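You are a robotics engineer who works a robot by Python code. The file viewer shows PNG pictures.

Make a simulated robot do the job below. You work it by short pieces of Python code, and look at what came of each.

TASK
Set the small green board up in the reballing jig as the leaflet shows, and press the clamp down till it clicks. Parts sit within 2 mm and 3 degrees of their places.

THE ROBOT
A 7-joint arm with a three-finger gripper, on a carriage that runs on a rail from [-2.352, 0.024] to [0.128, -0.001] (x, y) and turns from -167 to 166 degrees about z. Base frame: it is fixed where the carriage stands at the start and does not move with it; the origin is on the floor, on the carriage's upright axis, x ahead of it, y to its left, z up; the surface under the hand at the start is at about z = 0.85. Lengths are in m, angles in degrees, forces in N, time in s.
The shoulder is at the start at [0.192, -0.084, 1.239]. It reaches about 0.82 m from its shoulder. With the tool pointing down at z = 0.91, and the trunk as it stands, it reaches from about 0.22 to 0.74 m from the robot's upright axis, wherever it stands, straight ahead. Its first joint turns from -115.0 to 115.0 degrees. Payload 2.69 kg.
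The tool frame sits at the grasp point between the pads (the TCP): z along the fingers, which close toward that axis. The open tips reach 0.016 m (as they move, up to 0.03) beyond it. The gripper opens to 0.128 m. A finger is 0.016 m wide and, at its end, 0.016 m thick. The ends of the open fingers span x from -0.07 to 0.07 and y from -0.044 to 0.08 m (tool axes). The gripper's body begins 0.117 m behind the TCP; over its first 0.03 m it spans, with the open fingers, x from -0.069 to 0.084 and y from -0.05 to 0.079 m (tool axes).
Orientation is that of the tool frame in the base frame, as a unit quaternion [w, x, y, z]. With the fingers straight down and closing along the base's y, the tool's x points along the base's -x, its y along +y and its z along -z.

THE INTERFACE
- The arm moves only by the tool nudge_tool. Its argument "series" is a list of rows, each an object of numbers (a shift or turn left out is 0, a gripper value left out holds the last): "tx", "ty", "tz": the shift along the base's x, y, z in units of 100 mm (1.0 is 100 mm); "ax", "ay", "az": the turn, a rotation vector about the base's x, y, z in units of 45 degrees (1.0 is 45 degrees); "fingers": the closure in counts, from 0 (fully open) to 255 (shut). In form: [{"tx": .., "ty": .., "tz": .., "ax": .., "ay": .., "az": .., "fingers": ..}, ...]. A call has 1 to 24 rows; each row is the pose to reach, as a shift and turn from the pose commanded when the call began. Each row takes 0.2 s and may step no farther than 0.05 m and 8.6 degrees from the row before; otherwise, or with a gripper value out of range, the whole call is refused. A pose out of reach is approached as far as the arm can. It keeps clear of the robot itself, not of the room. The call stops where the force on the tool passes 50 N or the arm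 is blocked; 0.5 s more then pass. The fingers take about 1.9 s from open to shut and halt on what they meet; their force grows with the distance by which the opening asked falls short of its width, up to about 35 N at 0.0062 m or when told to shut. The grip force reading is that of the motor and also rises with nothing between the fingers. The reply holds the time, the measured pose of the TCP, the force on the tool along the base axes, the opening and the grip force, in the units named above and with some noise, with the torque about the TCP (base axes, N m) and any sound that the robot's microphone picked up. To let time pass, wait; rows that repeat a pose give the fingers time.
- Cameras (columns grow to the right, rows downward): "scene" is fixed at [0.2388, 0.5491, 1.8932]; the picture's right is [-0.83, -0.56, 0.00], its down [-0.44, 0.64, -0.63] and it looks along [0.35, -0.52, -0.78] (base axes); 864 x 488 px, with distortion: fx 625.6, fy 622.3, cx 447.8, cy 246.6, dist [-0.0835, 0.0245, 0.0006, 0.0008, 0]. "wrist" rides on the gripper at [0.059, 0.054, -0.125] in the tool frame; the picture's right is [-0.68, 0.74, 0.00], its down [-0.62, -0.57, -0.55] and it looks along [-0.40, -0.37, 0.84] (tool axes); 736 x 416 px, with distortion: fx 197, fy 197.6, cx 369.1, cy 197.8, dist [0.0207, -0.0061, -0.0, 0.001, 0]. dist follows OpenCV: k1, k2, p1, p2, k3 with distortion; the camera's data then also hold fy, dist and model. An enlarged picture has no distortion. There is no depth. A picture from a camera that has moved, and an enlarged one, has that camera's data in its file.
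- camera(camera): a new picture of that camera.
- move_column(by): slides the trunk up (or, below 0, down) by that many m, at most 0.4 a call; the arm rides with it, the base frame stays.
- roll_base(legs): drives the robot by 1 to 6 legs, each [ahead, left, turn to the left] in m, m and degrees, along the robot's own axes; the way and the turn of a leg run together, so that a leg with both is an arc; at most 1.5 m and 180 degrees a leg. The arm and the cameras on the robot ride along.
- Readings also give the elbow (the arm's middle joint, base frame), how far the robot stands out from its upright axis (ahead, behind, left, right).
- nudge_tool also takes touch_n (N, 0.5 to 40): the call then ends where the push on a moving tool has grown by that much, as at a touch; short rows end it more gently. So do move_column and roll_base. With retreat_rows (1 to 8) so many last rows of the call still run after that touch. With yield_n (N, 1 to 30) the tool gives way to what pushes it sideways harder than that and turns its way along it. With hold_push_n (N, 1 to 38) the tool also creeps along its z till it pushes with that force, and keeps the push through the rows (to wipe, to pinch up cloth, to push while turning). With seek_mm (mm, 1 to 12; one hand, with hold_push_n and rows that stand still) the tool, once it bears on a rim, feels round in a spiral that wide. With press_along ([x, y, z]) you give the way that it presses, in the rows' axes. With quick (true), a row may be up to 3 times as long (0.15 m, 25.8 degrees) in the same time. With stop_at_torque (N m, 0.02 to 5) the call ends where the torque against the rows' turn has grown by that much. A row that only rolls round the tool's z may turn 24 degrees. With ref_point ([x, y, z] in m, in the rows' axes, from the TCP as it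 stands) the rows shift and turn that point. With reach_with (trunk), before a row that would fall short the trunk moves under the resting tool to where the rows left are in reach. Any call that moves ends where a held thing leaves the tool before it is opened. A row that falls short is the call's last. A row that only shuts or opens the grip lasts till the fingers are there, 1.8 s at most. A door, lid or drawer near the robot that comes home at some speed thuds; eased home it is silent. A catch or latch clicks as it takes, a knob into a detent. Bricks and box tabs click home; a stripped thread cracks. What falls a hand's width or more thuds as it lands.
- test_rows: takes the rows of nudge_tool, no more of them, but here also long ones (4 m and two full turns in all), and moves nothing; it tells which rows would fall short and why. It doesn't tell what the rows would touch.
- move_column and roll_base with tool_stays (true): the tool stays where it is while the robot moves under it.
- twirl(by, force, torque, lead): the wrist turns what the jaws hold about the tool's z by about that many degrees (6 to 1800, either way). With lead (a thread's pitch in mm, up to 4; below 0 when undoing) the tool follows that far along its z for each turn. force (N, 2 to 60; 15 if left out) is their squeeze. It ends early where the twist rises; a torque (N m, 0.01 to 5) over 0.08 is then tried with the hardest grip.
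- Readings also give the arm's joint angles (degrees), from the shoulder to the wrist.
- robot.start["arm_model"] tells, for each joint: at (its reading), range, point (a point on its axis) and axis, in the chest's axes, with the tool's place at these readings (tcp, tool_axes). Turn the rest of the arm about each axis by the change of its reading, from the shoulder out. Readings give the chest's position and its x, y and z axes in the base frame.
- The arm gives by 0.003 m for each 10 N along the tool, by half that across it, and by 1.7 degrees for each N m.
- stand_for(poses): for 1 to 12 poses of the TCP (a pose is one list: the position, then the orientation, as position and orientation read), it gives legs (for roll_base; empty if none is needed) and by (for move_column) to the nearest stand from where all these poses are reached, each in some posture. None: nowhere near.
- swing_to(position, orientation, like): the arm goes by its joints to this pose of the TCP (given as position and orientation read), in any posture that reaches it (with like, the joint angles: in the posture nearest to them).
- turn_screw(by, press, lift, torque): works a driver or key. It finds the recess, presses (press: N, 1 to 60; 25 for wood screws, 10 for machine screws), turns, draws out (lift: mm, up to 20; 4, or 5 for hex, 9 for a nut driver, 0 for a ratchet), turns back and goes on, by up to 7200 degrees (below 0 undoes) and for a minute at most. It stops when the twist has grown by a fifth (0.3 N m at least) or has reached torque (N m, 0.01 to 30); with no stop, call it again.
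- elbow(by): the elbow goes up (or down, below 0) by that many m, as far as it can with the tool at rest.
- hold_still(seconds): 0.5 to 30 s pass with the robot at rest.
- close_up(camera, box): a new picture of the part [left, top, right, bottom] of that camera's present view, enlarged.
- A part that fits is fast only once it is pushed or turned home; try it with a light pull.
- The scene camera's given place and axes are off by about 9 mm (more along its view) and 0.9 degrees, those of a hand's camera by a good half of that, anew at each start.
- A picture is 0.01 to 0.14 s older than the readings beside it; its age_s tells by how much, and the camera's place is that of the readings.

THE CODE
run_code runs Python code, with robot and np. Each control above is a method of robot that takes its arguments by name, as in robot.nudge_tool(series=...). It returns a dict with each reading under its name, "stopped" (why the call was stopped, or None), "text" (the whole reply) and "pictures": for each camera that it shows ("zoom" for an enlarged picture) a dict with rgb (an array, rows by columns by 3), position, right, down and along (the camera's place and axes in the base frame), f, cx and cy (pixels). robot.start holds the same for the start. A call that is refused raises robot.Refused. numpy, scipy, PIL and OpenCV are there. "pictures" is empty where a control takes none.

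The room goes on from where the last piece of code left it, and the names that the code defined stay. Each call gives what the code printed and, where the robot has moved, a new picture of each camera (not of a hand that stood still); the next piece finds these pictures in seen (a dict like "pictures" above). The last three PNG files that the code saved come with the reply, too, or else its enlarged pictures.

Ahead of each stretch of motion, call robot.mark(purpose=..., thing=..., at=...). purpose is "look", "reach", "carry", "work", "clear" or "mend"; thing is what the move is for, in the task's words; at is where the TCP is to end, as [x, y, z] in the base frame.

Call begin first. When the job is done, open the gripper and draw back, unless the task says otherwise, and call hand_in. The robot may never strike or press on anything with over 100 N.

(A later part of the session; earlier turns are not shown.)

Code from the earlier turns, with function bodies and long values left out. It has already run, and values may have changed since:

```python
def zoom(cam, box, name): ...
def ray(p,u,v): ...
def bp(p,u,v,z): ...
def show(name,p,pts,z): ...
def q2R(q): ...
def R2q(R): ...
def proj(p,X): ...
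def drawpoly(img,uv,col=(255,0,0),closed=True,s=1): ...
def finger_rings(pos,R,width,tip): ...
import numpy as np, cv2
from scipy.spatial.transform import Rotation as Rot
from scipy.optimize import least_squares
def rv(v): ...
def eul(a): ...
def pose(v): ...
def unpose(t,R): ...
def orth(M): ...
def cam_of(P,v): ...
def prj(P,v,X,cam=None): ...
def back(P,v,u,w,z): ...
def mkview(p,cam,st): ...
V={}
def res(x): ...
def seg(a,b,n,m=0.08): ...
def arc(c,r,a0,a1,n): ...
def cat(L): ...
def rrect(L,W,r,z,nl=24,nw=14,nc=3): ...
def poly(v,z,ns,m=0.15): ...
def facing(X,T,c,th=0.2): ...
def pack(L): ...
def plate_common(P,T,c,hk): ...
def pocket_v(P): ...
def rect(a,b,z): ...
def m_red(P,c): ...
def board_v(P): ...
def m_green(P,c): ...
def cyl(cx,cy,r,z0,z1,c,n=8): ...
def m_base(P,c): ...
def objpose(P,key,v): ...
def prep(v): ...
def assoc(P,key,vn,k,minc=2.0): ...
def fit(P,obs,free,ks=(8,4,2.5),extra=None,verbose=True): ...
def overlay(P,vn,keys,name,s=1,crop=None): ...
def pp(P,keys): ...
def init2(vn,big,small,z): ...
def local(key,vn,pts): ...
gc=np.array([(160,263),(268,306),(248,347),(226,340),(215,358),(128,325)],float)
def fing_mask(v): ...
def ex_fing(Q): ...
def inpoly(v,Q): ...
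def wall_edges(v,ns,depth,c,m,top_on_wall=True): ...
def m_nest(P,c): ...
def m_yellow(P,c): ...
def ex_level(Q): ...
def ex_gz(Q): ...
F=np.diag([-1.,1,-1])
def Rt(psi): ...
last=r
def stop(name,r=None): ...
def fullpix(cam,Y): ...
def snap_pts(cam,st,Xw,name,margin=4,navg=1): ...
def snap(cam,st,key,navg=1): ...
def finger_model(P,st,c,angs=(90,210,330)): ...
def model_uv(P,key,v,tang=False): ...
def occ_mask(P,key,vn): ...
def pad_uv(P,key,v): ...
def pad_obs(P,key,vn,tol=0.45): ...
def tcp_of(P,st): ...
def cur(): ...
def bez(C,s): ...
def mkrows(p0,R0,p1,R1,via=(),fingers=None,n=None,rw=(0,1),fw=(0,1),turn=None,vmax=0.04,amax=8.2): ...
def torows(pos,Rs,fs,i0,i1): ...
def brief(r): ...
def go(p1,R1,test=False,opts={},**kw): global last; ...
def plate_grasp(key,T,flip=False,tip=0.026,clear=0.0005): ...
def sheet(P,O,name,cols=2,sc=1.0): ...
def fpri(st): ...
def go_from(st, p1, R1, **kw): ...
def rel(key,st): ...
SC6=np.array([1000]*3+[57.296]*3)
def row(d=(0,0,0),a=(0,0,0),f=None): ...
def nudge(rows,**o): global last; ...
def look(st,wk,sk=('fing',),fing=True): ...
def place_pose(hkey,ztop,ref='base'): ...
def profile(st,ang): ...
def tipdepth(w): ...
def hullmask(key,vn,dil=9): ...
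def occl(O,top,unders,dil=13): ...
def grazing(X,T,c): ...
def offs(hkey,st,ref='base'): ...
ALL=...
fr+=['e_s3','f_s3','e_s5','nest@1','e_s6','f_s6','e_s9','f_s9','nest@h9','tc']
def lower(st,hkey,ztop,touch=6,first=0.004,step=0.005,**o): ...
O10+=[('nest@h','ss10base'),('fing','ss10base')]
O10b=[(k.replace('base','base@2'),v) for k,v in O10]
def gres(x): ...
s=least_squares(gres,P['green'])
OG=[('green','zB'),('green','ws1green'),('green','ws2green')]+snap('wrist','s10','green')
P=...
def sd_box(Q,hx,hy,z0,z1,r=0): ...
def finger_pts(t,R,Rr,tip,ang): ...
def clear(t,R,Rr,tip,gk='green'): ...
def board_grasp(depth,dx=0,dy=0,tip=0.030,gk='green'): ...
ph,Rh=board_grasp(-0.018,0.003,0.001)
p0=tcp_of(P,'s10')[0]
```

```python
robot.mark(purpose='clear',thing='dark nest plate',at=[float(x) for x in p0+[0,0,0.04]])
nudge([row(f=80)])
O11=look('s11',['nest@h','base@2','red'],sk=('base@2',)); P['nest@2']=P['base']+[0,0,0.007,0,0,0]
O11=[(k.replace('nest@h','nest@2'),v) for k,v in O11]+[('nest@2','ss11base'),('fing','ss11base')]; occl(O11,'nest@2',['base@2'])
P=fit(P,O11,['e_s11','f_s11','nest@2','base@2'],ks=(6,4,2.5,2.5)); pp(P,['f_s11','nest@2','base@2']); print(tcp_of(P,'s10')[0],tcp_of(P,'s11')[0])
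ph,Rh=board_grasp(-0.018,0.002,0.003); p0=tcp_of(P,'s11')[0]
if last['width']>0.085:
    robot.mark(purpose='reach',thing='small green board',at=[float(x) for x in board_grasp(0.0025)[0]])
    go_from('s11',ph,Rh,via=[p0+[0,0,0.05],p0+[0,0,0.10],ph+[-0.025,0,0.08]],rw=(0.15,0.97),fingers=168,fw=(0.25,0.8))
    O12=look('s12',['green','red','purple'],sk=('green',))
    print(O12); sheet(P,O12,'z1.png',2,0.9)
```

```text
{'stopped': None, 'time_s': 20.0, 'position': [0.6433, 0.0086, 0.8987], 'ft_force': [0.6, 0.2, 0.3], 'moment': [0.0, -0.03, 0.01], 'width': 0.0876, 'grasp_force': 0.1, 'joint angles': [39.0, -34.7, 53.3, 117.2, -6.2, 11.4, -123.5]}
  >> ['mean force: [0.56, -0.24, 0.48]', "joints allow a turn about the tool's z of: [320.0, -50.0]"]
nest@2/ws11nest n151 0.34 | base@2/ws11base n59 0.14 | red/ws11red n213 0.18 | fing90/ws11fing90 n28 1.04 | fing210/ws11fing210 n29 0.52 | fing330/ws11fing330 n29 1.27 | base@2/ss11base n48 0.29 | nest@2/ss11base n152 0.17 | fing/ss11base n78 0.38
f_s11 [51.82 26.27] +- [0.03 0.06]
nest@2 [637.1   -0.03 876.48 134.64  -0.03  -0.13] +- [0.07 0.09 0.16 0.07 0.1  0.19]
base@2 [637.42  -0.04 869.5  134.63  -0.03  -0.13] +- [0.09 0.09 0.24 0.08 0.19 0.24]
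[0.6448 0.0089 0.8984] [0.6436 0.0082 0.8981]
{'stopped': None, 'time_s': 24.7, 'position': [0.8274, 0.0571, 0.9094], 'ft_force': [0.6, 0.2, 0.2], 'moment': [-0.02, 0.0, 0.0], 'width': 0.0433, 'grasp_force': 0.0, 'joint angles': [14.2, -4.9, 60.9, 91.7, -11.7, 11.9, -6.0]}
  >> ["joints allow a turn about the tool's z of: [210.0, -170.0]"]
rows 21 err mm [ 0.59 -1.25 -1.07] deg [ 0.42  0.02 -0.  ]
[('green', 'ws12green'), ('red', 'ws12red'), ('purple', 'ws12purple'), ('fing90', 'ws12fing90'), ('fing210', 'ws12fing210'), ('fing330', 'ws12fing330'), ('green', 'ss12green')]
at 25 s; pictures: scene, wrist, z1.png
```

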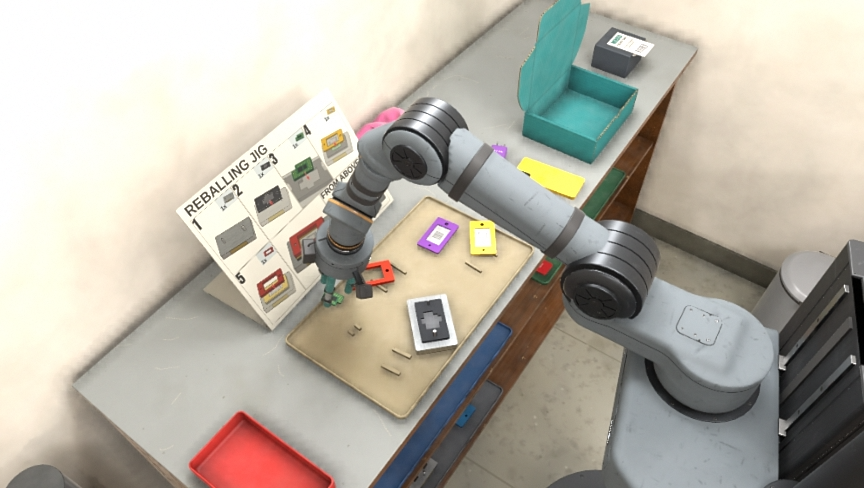

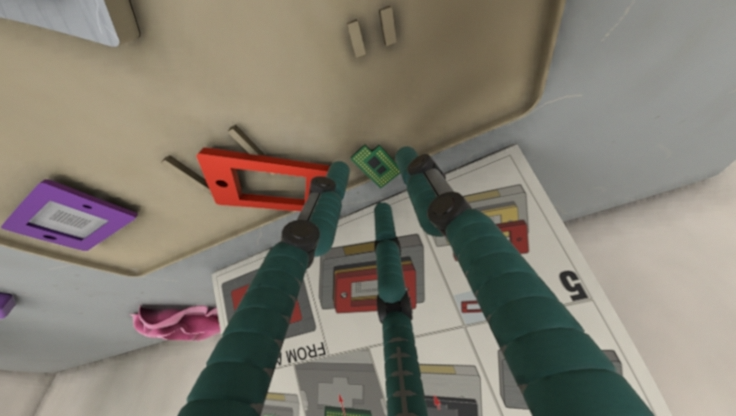

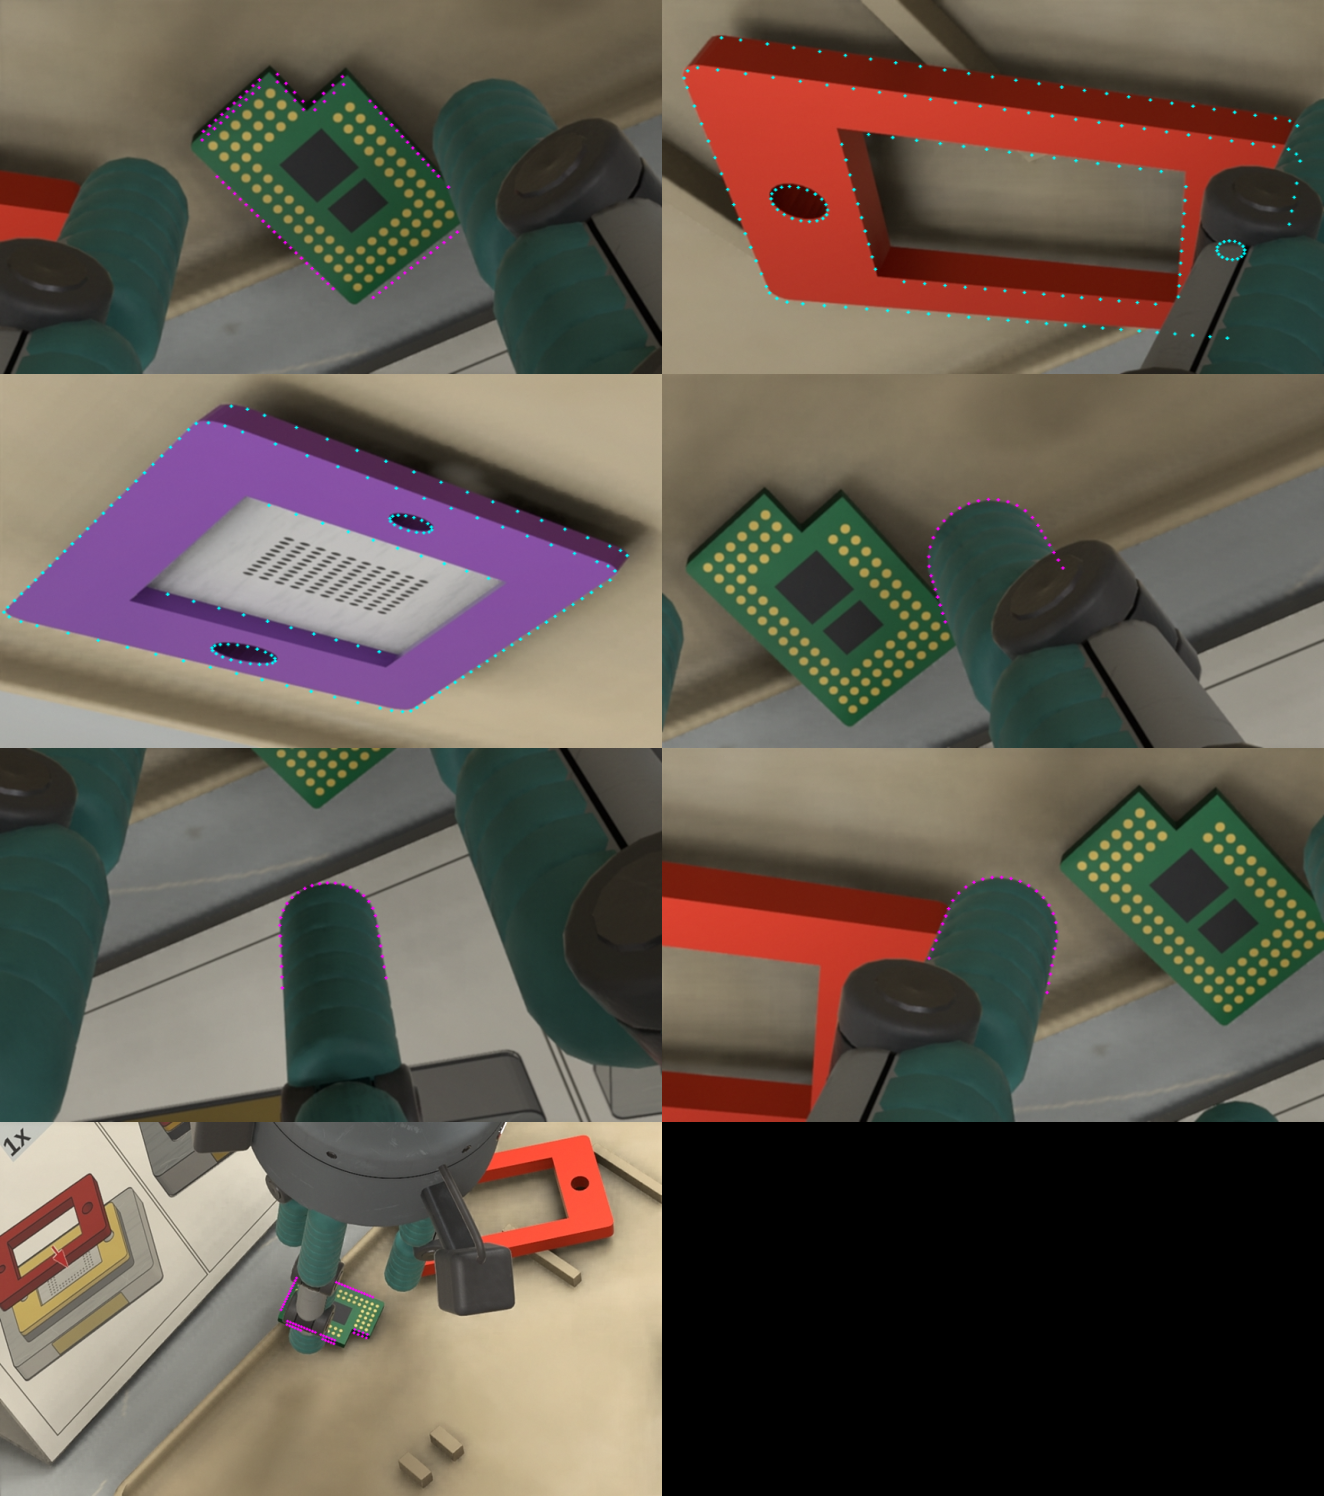

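```python
O12+=[('fing','ss12green')]
P=fit(P,[o for o in O12 if o[0]!='green'],['e_s12','f_s12'],ks=(8,4,2.5))
OG+=[('green','ws12green')]
On=snap('scene','s12','base@2',navg=3); On+=[('nest@2',On[0][1])]; occl(On,'nest@2',['base@2'],1); V['ss12base'].pop('mask_base@2')
ALL+=[o for o in O12 if o!=('green','ss12green')]+OG[:-1]+On+O11+[o for o in O10b if o[0]!='nest@h']
fr+=['e_s12','f_s12','green','dg','dpad','nest@2','base@2','e_s11','f_s11','e_s10','f_s10']
def ex_stack(Q):
    tb,Rb=pose(Q['base@2']); tn,Rn=pose(Q['nest@2'])
    return np.r_[Q['base@2'][4:6]/np.radians(0.05),Q['nest@2'][4:6]/np.radians(0.05),(Q['base@2'][2]-Q['base'][2])/0.00003]
ex=[pad_obs(P,k,v) for k,v in OG]; print([e.n for e in ex])
P=fit(P,ALL,fr,ks=(3,2.5),extra=[ex_level,ex_stack]+ex,verbose=False); pp(P,['e_s12','f_s12','green','red','dg','dpad','nest@2','base@2','base','tc','df','dn','dnd','wc'])
print(rel('green','s12')*SC6, clear(*tcp_of(P,'s12'),*P['f_s12']))
for dep,dx,dy in [(-0.001,0.0015,0.002),(0.002,0.001,0.0008),(0.002,0.0015,0.001)]: print(clear(*board_grasp(dep,dx,dy),*P['f_s12']))
```

```text
red/ws12red n165 0.26 | purple/ws12purple n161 0.20 | fing90/ws12fing90 n27 1.02 | fing210/ws12fing210 n30 0.54 | fing330/ws12fing330 n28 0.45 | fing/ss12green n80 0.37
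[79, 79, 79, 79, 79]
e_s12 [ 0.22  0.21  0.6   0.01 -0.16 -0.06] +- [0.42 0.38 0.2  0.03 0.04 0.03]
f_s12 [29.65 29.82] +- [0.05 0.35]
green [836.74  61.13 863.24  17.93 -16.22  -5.42] +- [0.44 0.39 0.48 0.05 0.07 0.09]
red [ 808.62  -25.6   869.64 -130.21    1.46    0.88] +- [0.42 0.39 0.48 0.04 0.04 0.05]
dg [ 3.71 20.02 13.03 11.62  4.64] +- [0.05 0.03 0.02 0.04 0.04]
dpad [2.5] +- [0.]
nest@2 [636.99   0.1  876.69 134.64  -0.03  -0.  ] +- [0.38 0.38 0.48 0.07 0.04 0.05]
base@2 [637.31   0.12 869.81 134.59  -0.01  -0.  ] +- [0.38 0.38 0.48 0.05 0.04 0.05]
base [637.33  -0.07 869.82 134.58  -0.     0.02] +- [0.38 0.38 0.48 0.04 0.03 0.04]
tc [-0.3  -0.45  0.01] +- [0.32 0.32 0.2 ]
df [7.89 2.79] +- [0.01 0.27]
dn [ 6.89 20.31 13.34 11.92  4.94  6.94 19.92] +- [0.05 0.04 0.03 0.05 0.05 0.03 0.04]
dnd [3.76] +- [0.05]
wc [-6.16 -2.95 14.53  0.29  0.23  0.11 -0.04] +- [0.07 0.24 0.38 0.03 0.03 0.01 0.05]
[ -2.4613   4.0685 -47.3352   0.0967   0.2479  -0.3137] {90: [53.81, 18.18, 22.32], 210: [43.32, 17.65, 33.38], 330: [5.56, 17.36, 18.82]}
{90: [52.94, 4.45, 6.34], 210: [41.49, 1.95, 17.55], 330: [2.03, 1.18, 3.2]}
{90: [51.64, 3.09, 3.44], 210: [40.44, 2.01, 14.65], 330: [0.73, 0.82, 0.3]}
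{90: [52.04, 3.29, 3.56], 210: [40.97, 2.16, 14.77], 330: [1.09, 0.32, 0.43]}
at 25 s; pictures: 178_zoom.png, 179_zoom.png, 180_zoom.png
```

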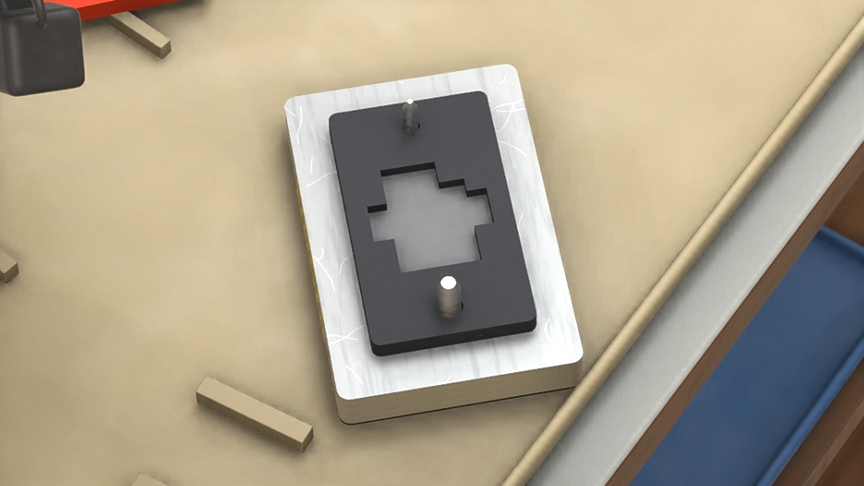

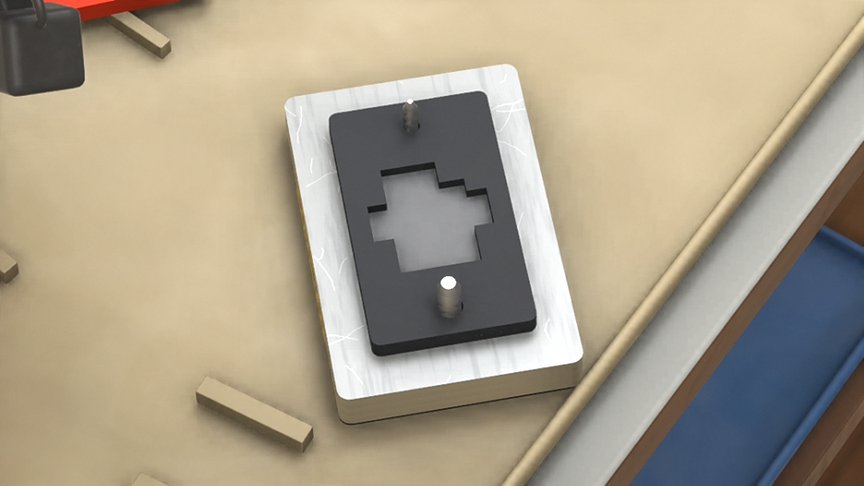

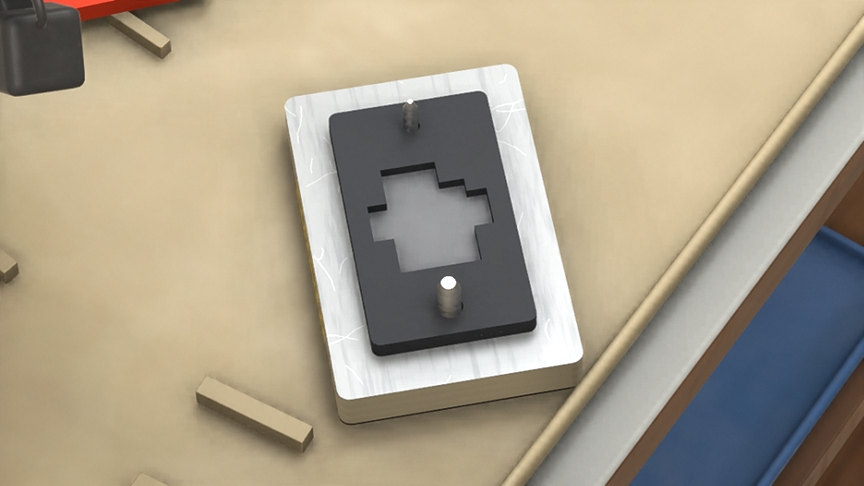

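```python
go_from('s12',*board_grasp(-0.0015,0.0012,0.0015,tip=0.0298),n=4)
def look_board(st,gk='green',freeg=False,others=('red','purple')):
    global P
    O=look(st,[gk]+list(others),sk=(gk,)); O+=[('fing',O[-1][1])]
    P=fit(P,[o for o in O if o[0]!=gk],['e_'+st,'f_'+st],ks=(10,6,3),verbose=False)
    for i in range(2 if freeg else 1):
        ex=[pad_obs(P,gk,v) for k,v in O if k==gk and v[0]=='w']
        P=fit(P,[o for o in O if o[0]!=gk or i==1],['e_'+st,'f_'+st]+([gk] if freeg else []),ks=(2.5,2.5),extra=ex,verbose=(i==1 or not freeg))
    print('pads',[e.n for e in ex],np.round(1.48*0.7*np.median(abs(fit.stats[-1])),2))
    return O
O13=look_board('s13')
print(rel('green','s13')*SC6, clear(*tcp_of(P,'s13'),*P['f_s13']))
sheet(P,[O13[0],O13[-1]],'z1.png')
```

```text
{'stopped': None, 'time_s': 25.9, 'position': [0.829, 0.0555, 0.8958], 'ft_force': [-0.1, -0.6, 0.3], 'moment': [-0.01, 0.02, -0.01], 'width': 0.0433, 'grasp_force': 0.1, 'joint angles': [13.3, -3.6, 63.9, 89.2, -13.4, 11.8, -4.7]}
  >> ["joints allow a turn about the tool's z of: [210.0, -170.0]"]
rows 4 err mm [-0.78 -0.82 -0.35] deg [ 0.   -0.07 -0.06]
red/ws13red n154 0.21 | purple/ws13purple n141 0.17 | fing90/ws13fing90 n28 1.17 | fing210/ws13fing210 n30 0.45 | fing330/ws13fing330 n28 0.61 | fing/ss13green n79 0.49
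pads [78] 0.13
[ -0.3277   5.1697 -31.7455  -0.0603  -0.0651  -0.0067] {90: [51.71, 3.93, 6.68], 210: [40.11, 2.21, 17.87], 330: [0.86, 2.0, 3.58]}
at 26 s; pictures: scene, wrist, z1.png
```

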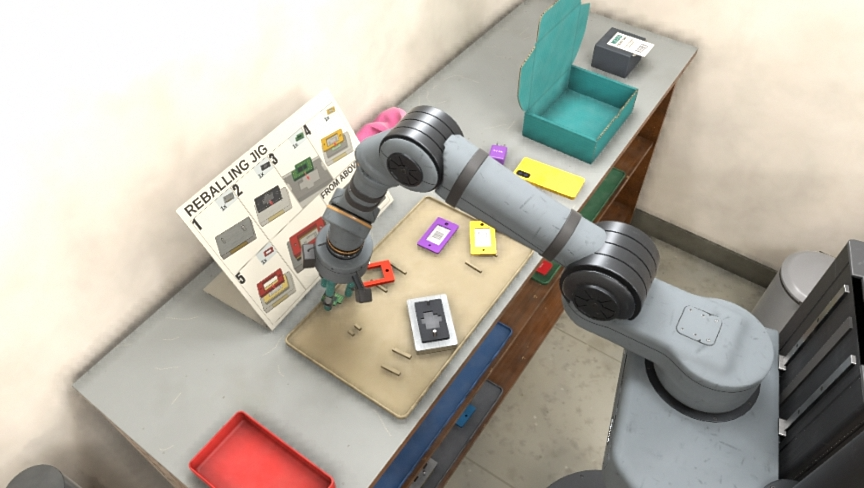

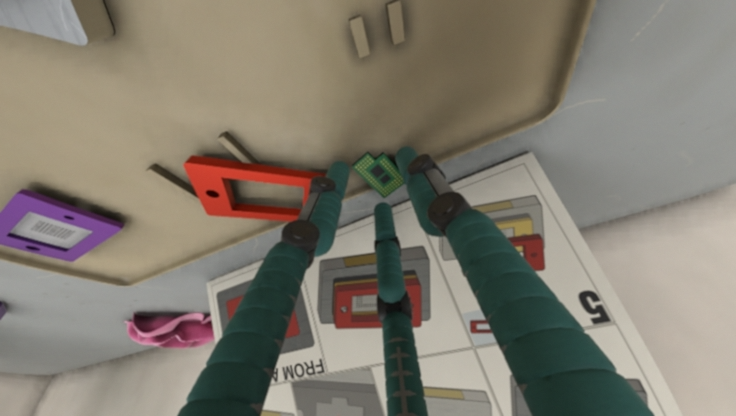

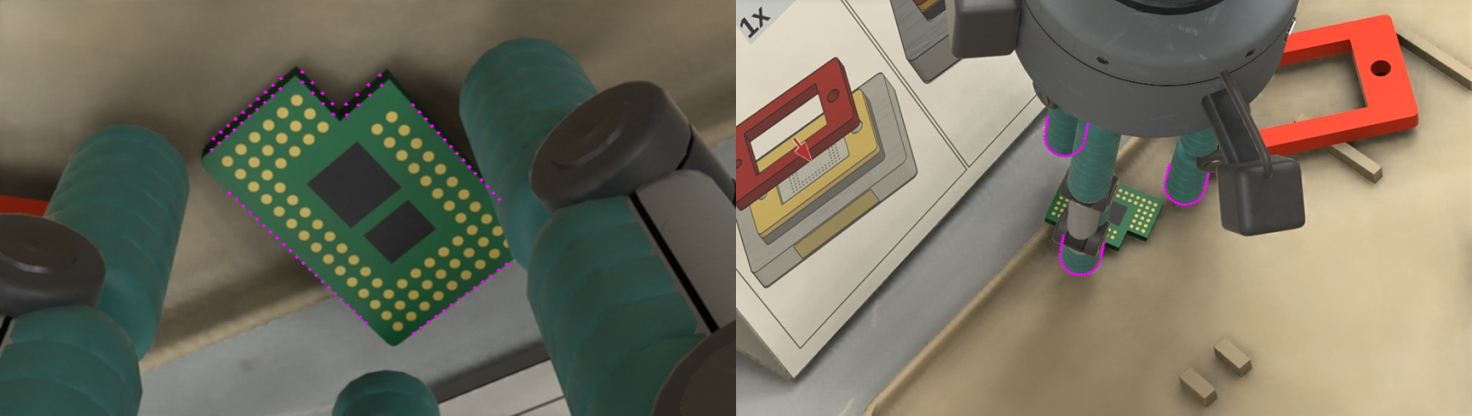

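```python
pe=tcp_of(P,'s13')[0]
d1=board_grasp(0.0028,0.0006,0.0009,tip=0.0298)[0]-pe; d2=board_grasp(0.003,0.0002,0.0003,tip=0.0298)[0]-pe
nudge([row(d1*0.5),row(d1),row(d1),row((d1+d2)/2,f=175),row(d2,f=182),row(d2,f=196),row(d2,f=196)])
P['green@h']=np.array([0,0.00636,-0.0268,0,0,0])
O14=look_board('s14','green@h',True); pp(P,['green@h','f_s14']); print(rel('green','s14')*SC6, clear(*tcp_of(P,'s14'),*P['f_s14']))
sheet(P,[O14[0],O14[-1]],'z1.png')
```

```text
{'stopped': None, 'time_s': 27.9, 'position': [0.8319, 0.0555, 0.8907], 'ft_force': [-0.4, -0.2, 0.3], 'moment': [0.03, 0.0, 0.0], 'width': 0.038, 'grasp_force': 31.0, 'joint angles': [13.3, -3.7, 64.8, 88.1, -13.3, 12.0, -4.9]}
  >> ['mean force: [-0.24, 0.15, 0.35]', "joints allow a turn about the tool's z of: [210.0, -170.0]"]
green@h/ws14green n73 0.14 | red/ws14red n165 0.26 | purple/ws14purple n133 0.18 | fing90/ws14fing90 n27 0.89 | fing210/ws14fing210 n30 0.48 | fing330/ws14fing330 n28 0.63 | green@h/ss14green n64 0.67 | fing/ss14green n78 0.31
pads [69] 0.11
green@h [  0.     6.05 -27.55  -0.19  -0.65  -0.26] +- [0.05 0.04 0.13 0.06 0.16 0.2 ]
f_s14 [26.63 29.79] +- [0.02 0.06]
[ -1.2138   4.6713 -27.3553  -0.1352  -0.1121  -0.0135] {90: [49.81, 0.96, 3.11], 210: [39.72, -0.71, 13.14], 330: [3.9, -1.41, 0.36]}
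at 28 s; pictures: scene, wrist, z1.png
```

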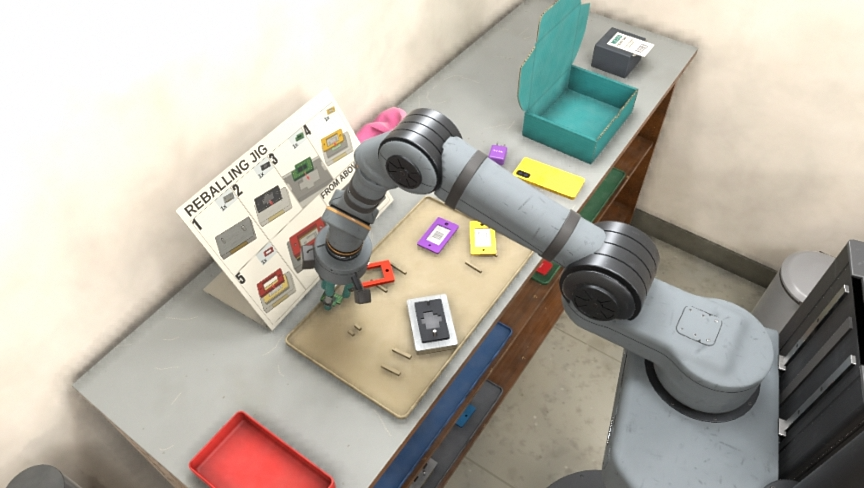

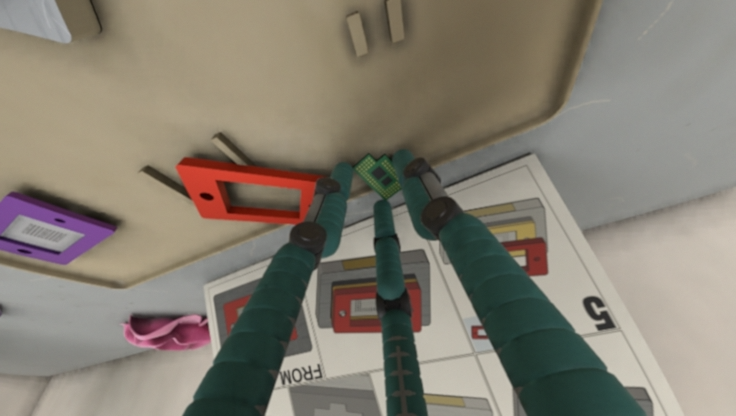

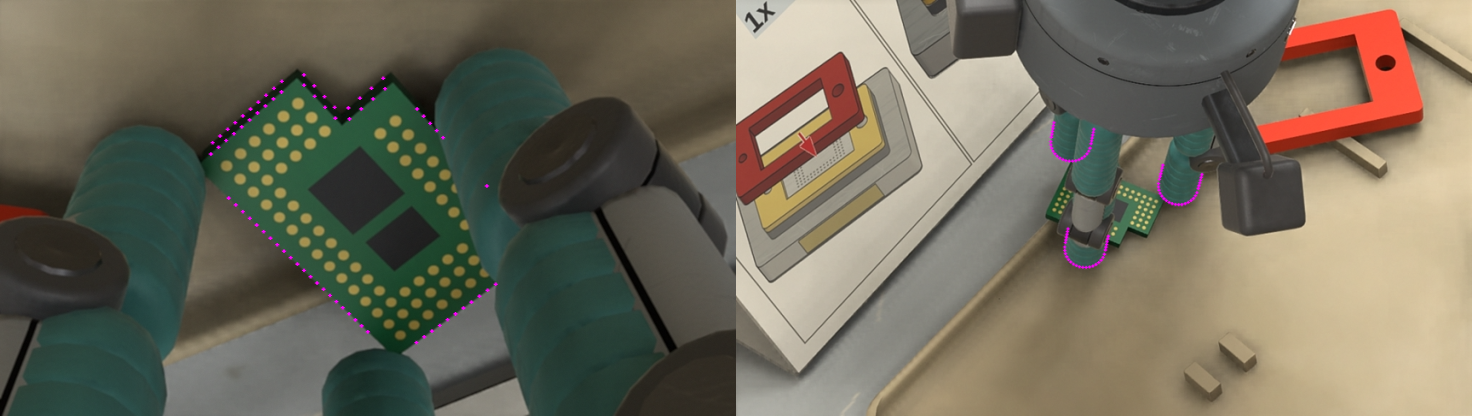

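```python
robot.mark(purpose='carry',thing='small green board',at=[float(x) for x in place_pose('green@h',0.0023,'nest@2')[0]])
g0=P['green@h'].copy()
nudge([row((0,0,0.002)),row((0,0,0.006))])
O15=look_board('s15','green@h',True); pp(P,['green@h'])
if not last['stopped'] and np.abs(P['green@h']-g0)[:3].max()<0.0003:
    p1,R1=place_pose('green@h',0.0037+0.006,'nest@2'); p0=tcp_of(P,'s15')[0]
    via=[p0+[0,0.005,0.035],(p0+p1)/2+[0,0.015,0.03],p1+[0.01,0.01,0.04]]
    pos,Rs,_=mkrows(p0,tcp_of(P,'s15')[1],p1,R1,via=via,rw=(0.0,0.9),vmax=0.03)
    for p_,R_ in zip(pos,Rs):
        Rr_=R_@tcp_of(P,'s15')[1]; X=np.vstack([finger_pts(p_,Rr_,0.027,0.03,a) for a in (90,210,330)]); tb,Rb=pose(P['base@2']); Q=(X-tb)@Rb
        print((p_*1000).round(),round(X[:,2].min()*1000),min(v[0] for v in clear(p_,Rr_,0.027,0.03).values()),round(1000*min(sd_box(Q-[s*0.036,0,0],.004,.004,0,.021,.004).min() for s in (1,-1))))
```

```text
{'stopped': None, 'time_s': 28.8, 'position': [0.8325, 0.056, 0.8961], 'ft_force': [0.1, -0.2, -0.1], 'moment': [0.0, 0.0, -0.06], 'width': 0.038, 'grasp_force': 31.0, 'joint angles': [13.5, -4.0, 63.7, 88.7, -13.1, 12.5, -5.4]}
  >> ["joints allow a turn about the tool's z of: [210.0, -170.0]"]
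green@h/ws15green n72 0.11 | red/ws15red n173 0.26 | purple/ws15purple n140 0.18 | fing90/ws15fing90 n27 0.76 | fing210/ws15fing210 n30 0.46 | fing330/ws15fing330 n27 0.92 | green@h/ss15green n61 0.59 | fing/ss15green n76 0.31
pads [69] 0.12
green@h [ -0.01   6.07 -27.5   -0.19  -0.6   -0.22] +- [0.05 0.04 0.13 0.06 0.16 0.2 ]
[831.  57. 897.] 860 3.41 153
[831.  57. 898.] 862 3.33 153
[829.  58. 903.] 867 3.31 154
[824.  58. 910.] 875 5.78 151
[814.  56. 917.] 882 13.37 144
[800.  54. 923.] 887 21.12 135
[786.  51. 927.] 891 28.04 125
[772.  48. 930.] 894 34.68 114
[758.  45. 933.] 896 41.28 99
[743.  41. 935.] 898 47.91 85
[729.  38. 936.] 900 54.6 70
[715.  33. 937.] 902 61.31 56
[701.  29. 938.] 903 68.0 43
[687.  24. 937.] 903 74.56 33
[673.  20. 936.] 903 80.81 27
[659.  14. 932.] 901 87.05 24
[649.  10. 926.] 896 91.65 19
[644.   7. 920.] 890 93.56 14
[642.   5. 916.] 885 93.83 11
[641.   5. 914.] 884 93.79 11
at 29 s; pictures: scene, wrist, 210_zoom.png, 211_zoom.png, 212_zoom.png
```

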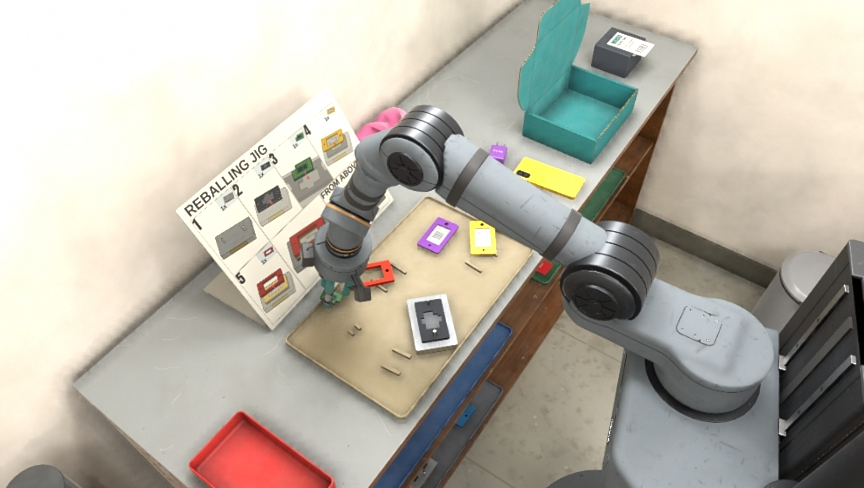

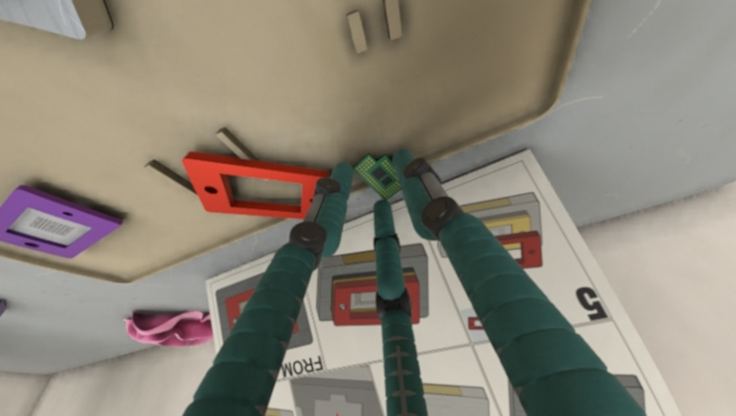

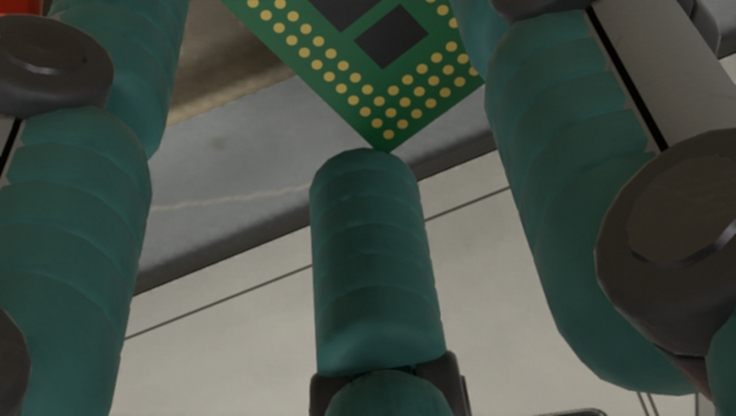

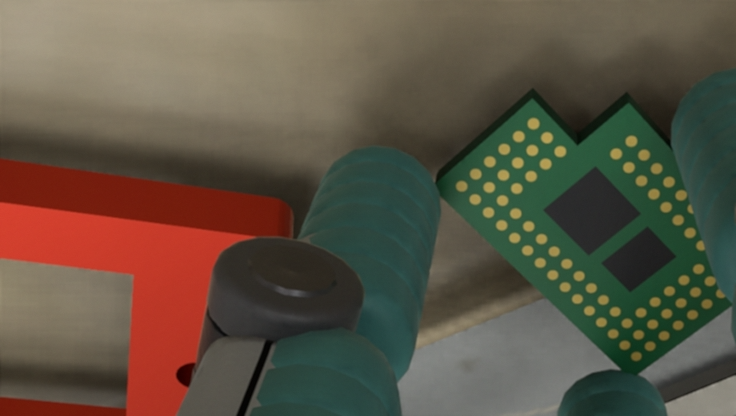

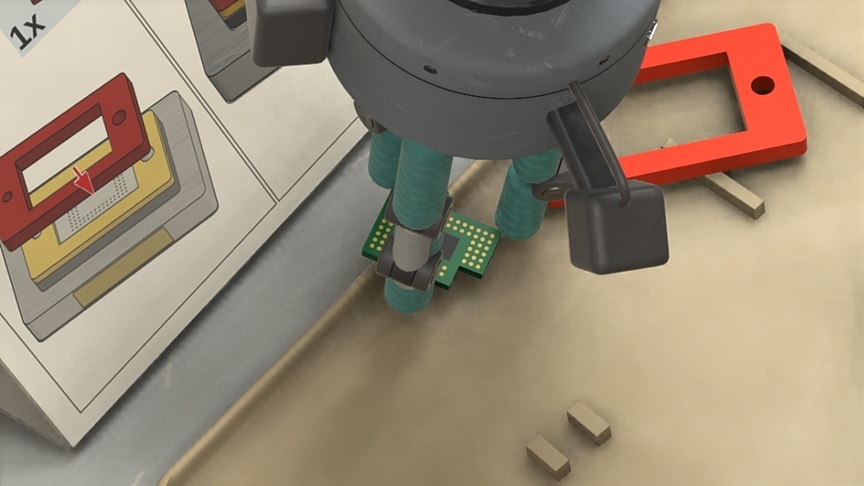

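```python
via[0]=p0+[0.003,0.012,0.035]
go_from('s15',p1,R1,via=via,rw=(0.0,0.9),vmax=0.03)
def look_place(st):
    global P
    O=look(st,['green@h','nest@2','base@2','red'],sk=('base@2',)); sv=O[-1][1]; O+=[('fing',sv),('nest@2',sv),('green@h',sv),('nest@2',O[0][1])]
    occl(O,'green@h',['nest@2'],9); occl(O,'nest@2',['base@2'],9)
    P=fit(P,[o for o in O if o[0]!='green@h'],['e_'+st,'f_'+st],ks=(12,8,4),verbose=False)
    for k,v in O: V[v].pop('mask_'+k,None)
    occl(O,'green@h',['nest@2'],7); occl(O,'nest@2',['base@2'],7)
    for i in range(2):
        ex=[pad_obs(P,'green@h',v) for k,v in O if k=='green@h']
        P=fit(P,O,['e_'+st,'f_'+st,'green@h'],ks=(2.5,2.5),extra=ex,verbose=i==1)
    print('pads',[e.n for e in ex]); pp(P,['green@h']); print('board in nest',offs('green@h',st,'nest@2'))
    return O
if not last['stopped']:
    O16=look_place('s16'); sheet(P,[O16[0],O16[1],O16[-2],O16[-3]],'z1.png')
```

```text
{'stopped': None, 'time_s': 32.8, 'position': [0.6418, 0.0032, 0.9145], 'ft_force': [0.1, -0.5, -0.8], 'moment': [0.02, -0.01, 0.04], 'width': 0.038, 'grasp_force': 30.6, 'joint angles': [57.8, -58.9, 52.9, 108.9, -7.1, 20.9, -122.0]}
  >> ["joints allow a turn about the tool's z of: [290.0, -50.0]"]
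rows 19 err mm [-0.55 -1.11 -0.77] deg [ 0.02 -0.12 -0.19]
green@h/ws16green n70 0.40 | nest@2/ws16nest n66 0.70 | base@2/ws16base n69 0.27 | red/ws16red n213 0.21 | fing90/ws16fing90 n27 0.54 | fing210/ws16fing210 n30 0.80 | fing330/ws16fing330 n28 0.59 | base@2/ss16base n67 0.23 | fing/ss16base n82 0.50 | nest@2/ss16base n106 0.24 | green@h/ss16base n53 0.08 | nest@2/ws16green n38 0.40
pads [69, 62]
green@h [ -0.12   6.16 -27.37  -0.18  -0.58  -0.21] +- [0.02 0.02 0.06 0.05 0.11 0.17]
board in nest [-0.3421  0.217   9.5472 -0.2262  0.043  -0.0278]
at 33 s; pictures: scene, wrist, z1.png
```

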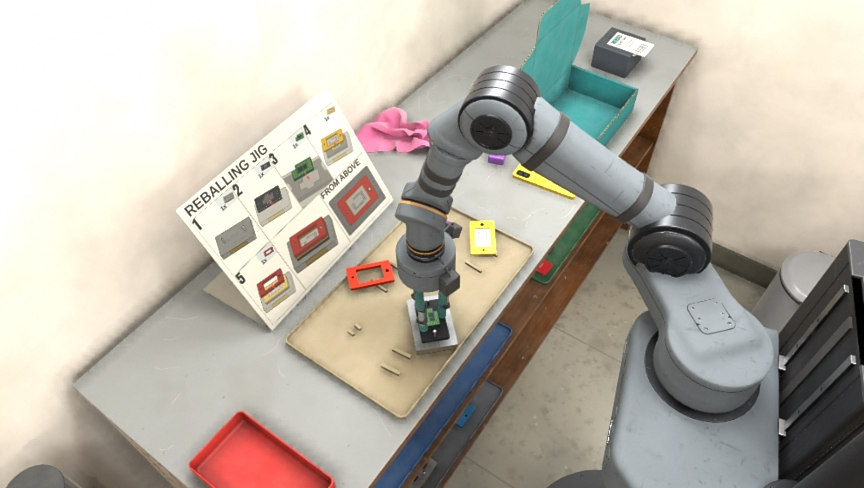

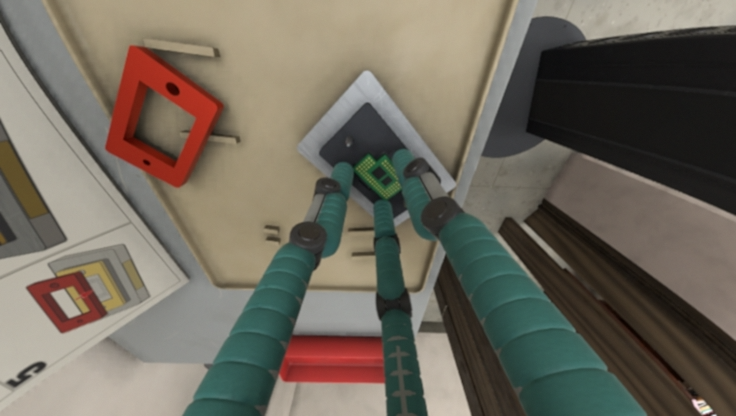

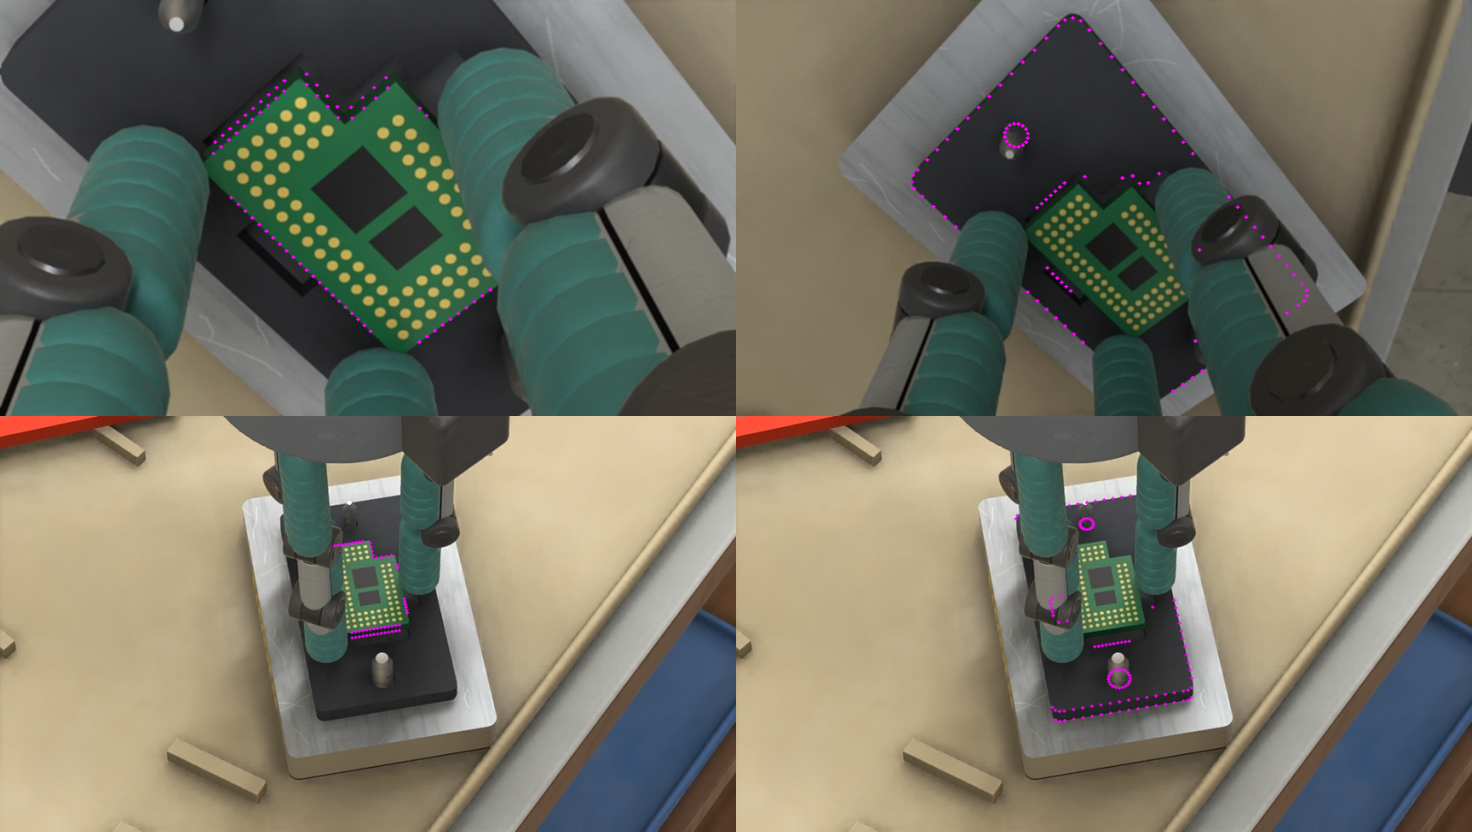

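```python
def delta(st,hkey,ztop,ref):
    pe,Re=tcp_of(P,st); p1,R1=place_pose(hkey,ztop,ref); return p1-pe,Rot.from_matrix(R1@Re.T).as_rotvec()
d,a=delta('s16','green@h',0.0047,'nest@2'); print(d*1000,np.degrees(a))
nudge([row(d*[1,1,0.6],a),row(d,a)])
O17=look_place('s17'); sheet(P,[O17[0],O17[-2]],'z1.png')
```

```text
[-0.0822  0.4091 -4.8497] [0.0113 0.0499 0.2262]
{'stopped': None, 'time_s': 33.5, 'position': [0.643, 0.0041, 0.91], 'ft_force': [1.2, -0.7, -0.7], 'moment': [-0.02, 0.03, 0.0], 'width': 0.038, 'grasp_force': 30.6, 'joint angles': [57.6, -58.6, 53.9, 108.2, -7.0, 20.6, -122.6]}
  >> ["joints allow a turn about the tool's z of: [290.0, -50.0]"]
green@h/ws17green n72 0.44 | nest@2/ws17nest n58 1.29 | base@2/ws17base n64 0.45 | red/ws17red n213 0.29 | fing90/ws17fing90 n27 0.68 | fing210/ws17fing210 n30 0.89 | fing330/ws17fing330 n29 0.63 | base@2/ss17base n68 0.23 | fing/ss17base n81 0.43 | nest@2/ss17base n105 0.26 | green@h/ss17base n52 0.28 | nest@2/ws17green n32 0.44
pads [69, 59]
green@h [ -0.06   6.13 -27.52  -0.14  -0.67  -0.22] +- [0.02 0.02 0.06 0.05 0.11 0.18]
board in nest [-1.327  -0.9455  4.5327  0.3505 -0.0556 -0.0247]
at 34 s; pictures: scene, wrist, z1.png
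```

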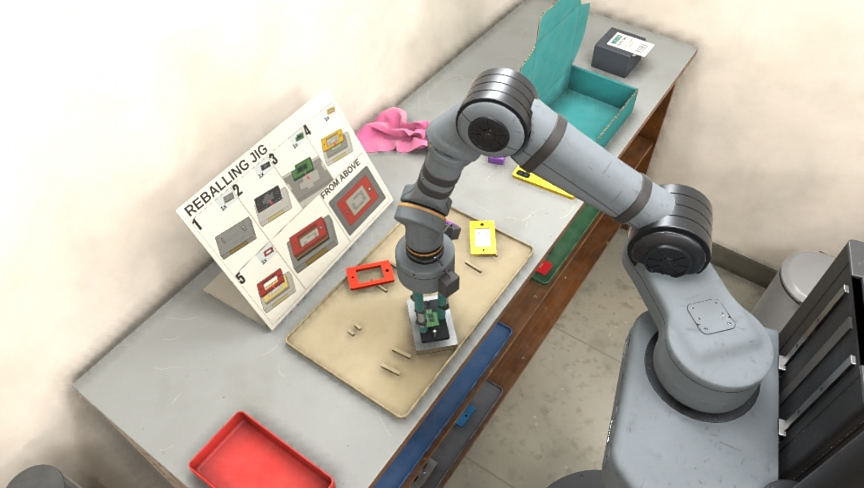

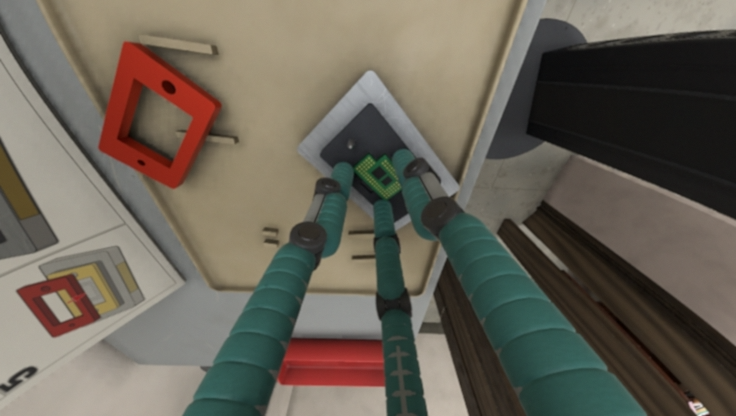

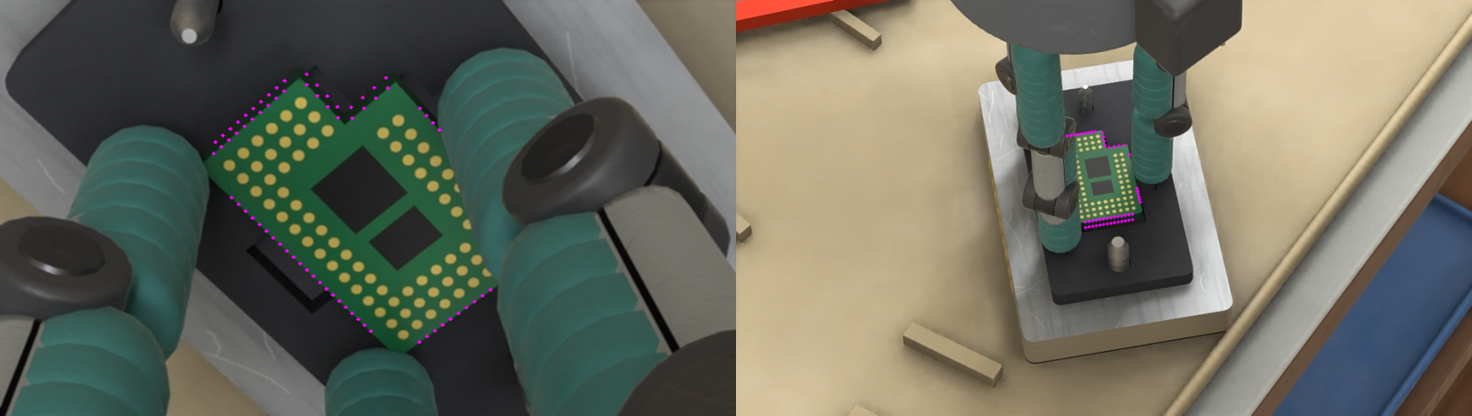

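```python
d,a=delta('s17','green@h',0.0025,'nest@2'); print(d*1000,np.degrees(a))
nudge([row(d*[1,1,0],a),row(d*[1,1,0.15],a),row(d*[1,1,0.55],a),row(d,a),row(d,a)])
O18=look_place('s18'); sheet(P,[O18[0],O18[-2]],'z1.png')
```

```text
[-1.5877  0.2826 -2.0351] [-0.0569 -0.0215 -0.3505]
{'stopped': None, 'time_s': 34.6, 'position': [0.6408, 0.0046, 0.9079], 'ft_force': [-0.1, -0.1, -0.3], 'moment': [-0.01, 0.01, 0.03], 'width': 0.038, 'grasp_force': 30.2, 'joint angles': [57.8, -59.0, 54.0, 108.7, -6.9, 19.8, -121.6]}
  >> ["joints allow a turn about the tool's z of: [290.0, -50.0]"]
green@h/ws18green n69 0.45 | nest@2/ws18nest n57 0.69 | base@2/ws18base n66 0.32 | red/ws18red n213 0.24 | fing90/ws18fing90 n27 0.61 | fing210/ws18fing210 n30 0.88 | fing330/ws18fing330 n28 0.75 | base@2/ss18base n65 0.24 | fing/ss18base n83 0.39 | nest@2/ss18base n94 0.26 | green@h/ss18base n52 0.15 | nest@2/ws18green n34 0.33
pads [69, 60]
green@h [ -0.1    6.15 -27.41  -0.15  -0.64  -0.18] +- [0.02 0.02 0.06 0.05 0.11 0.18]
board in nest [ 0.3702  0.4189  3.1655 -0.1717 -0.0303 -0.0397]
at 35 s; pictures: scene, wrist, z1.png
```

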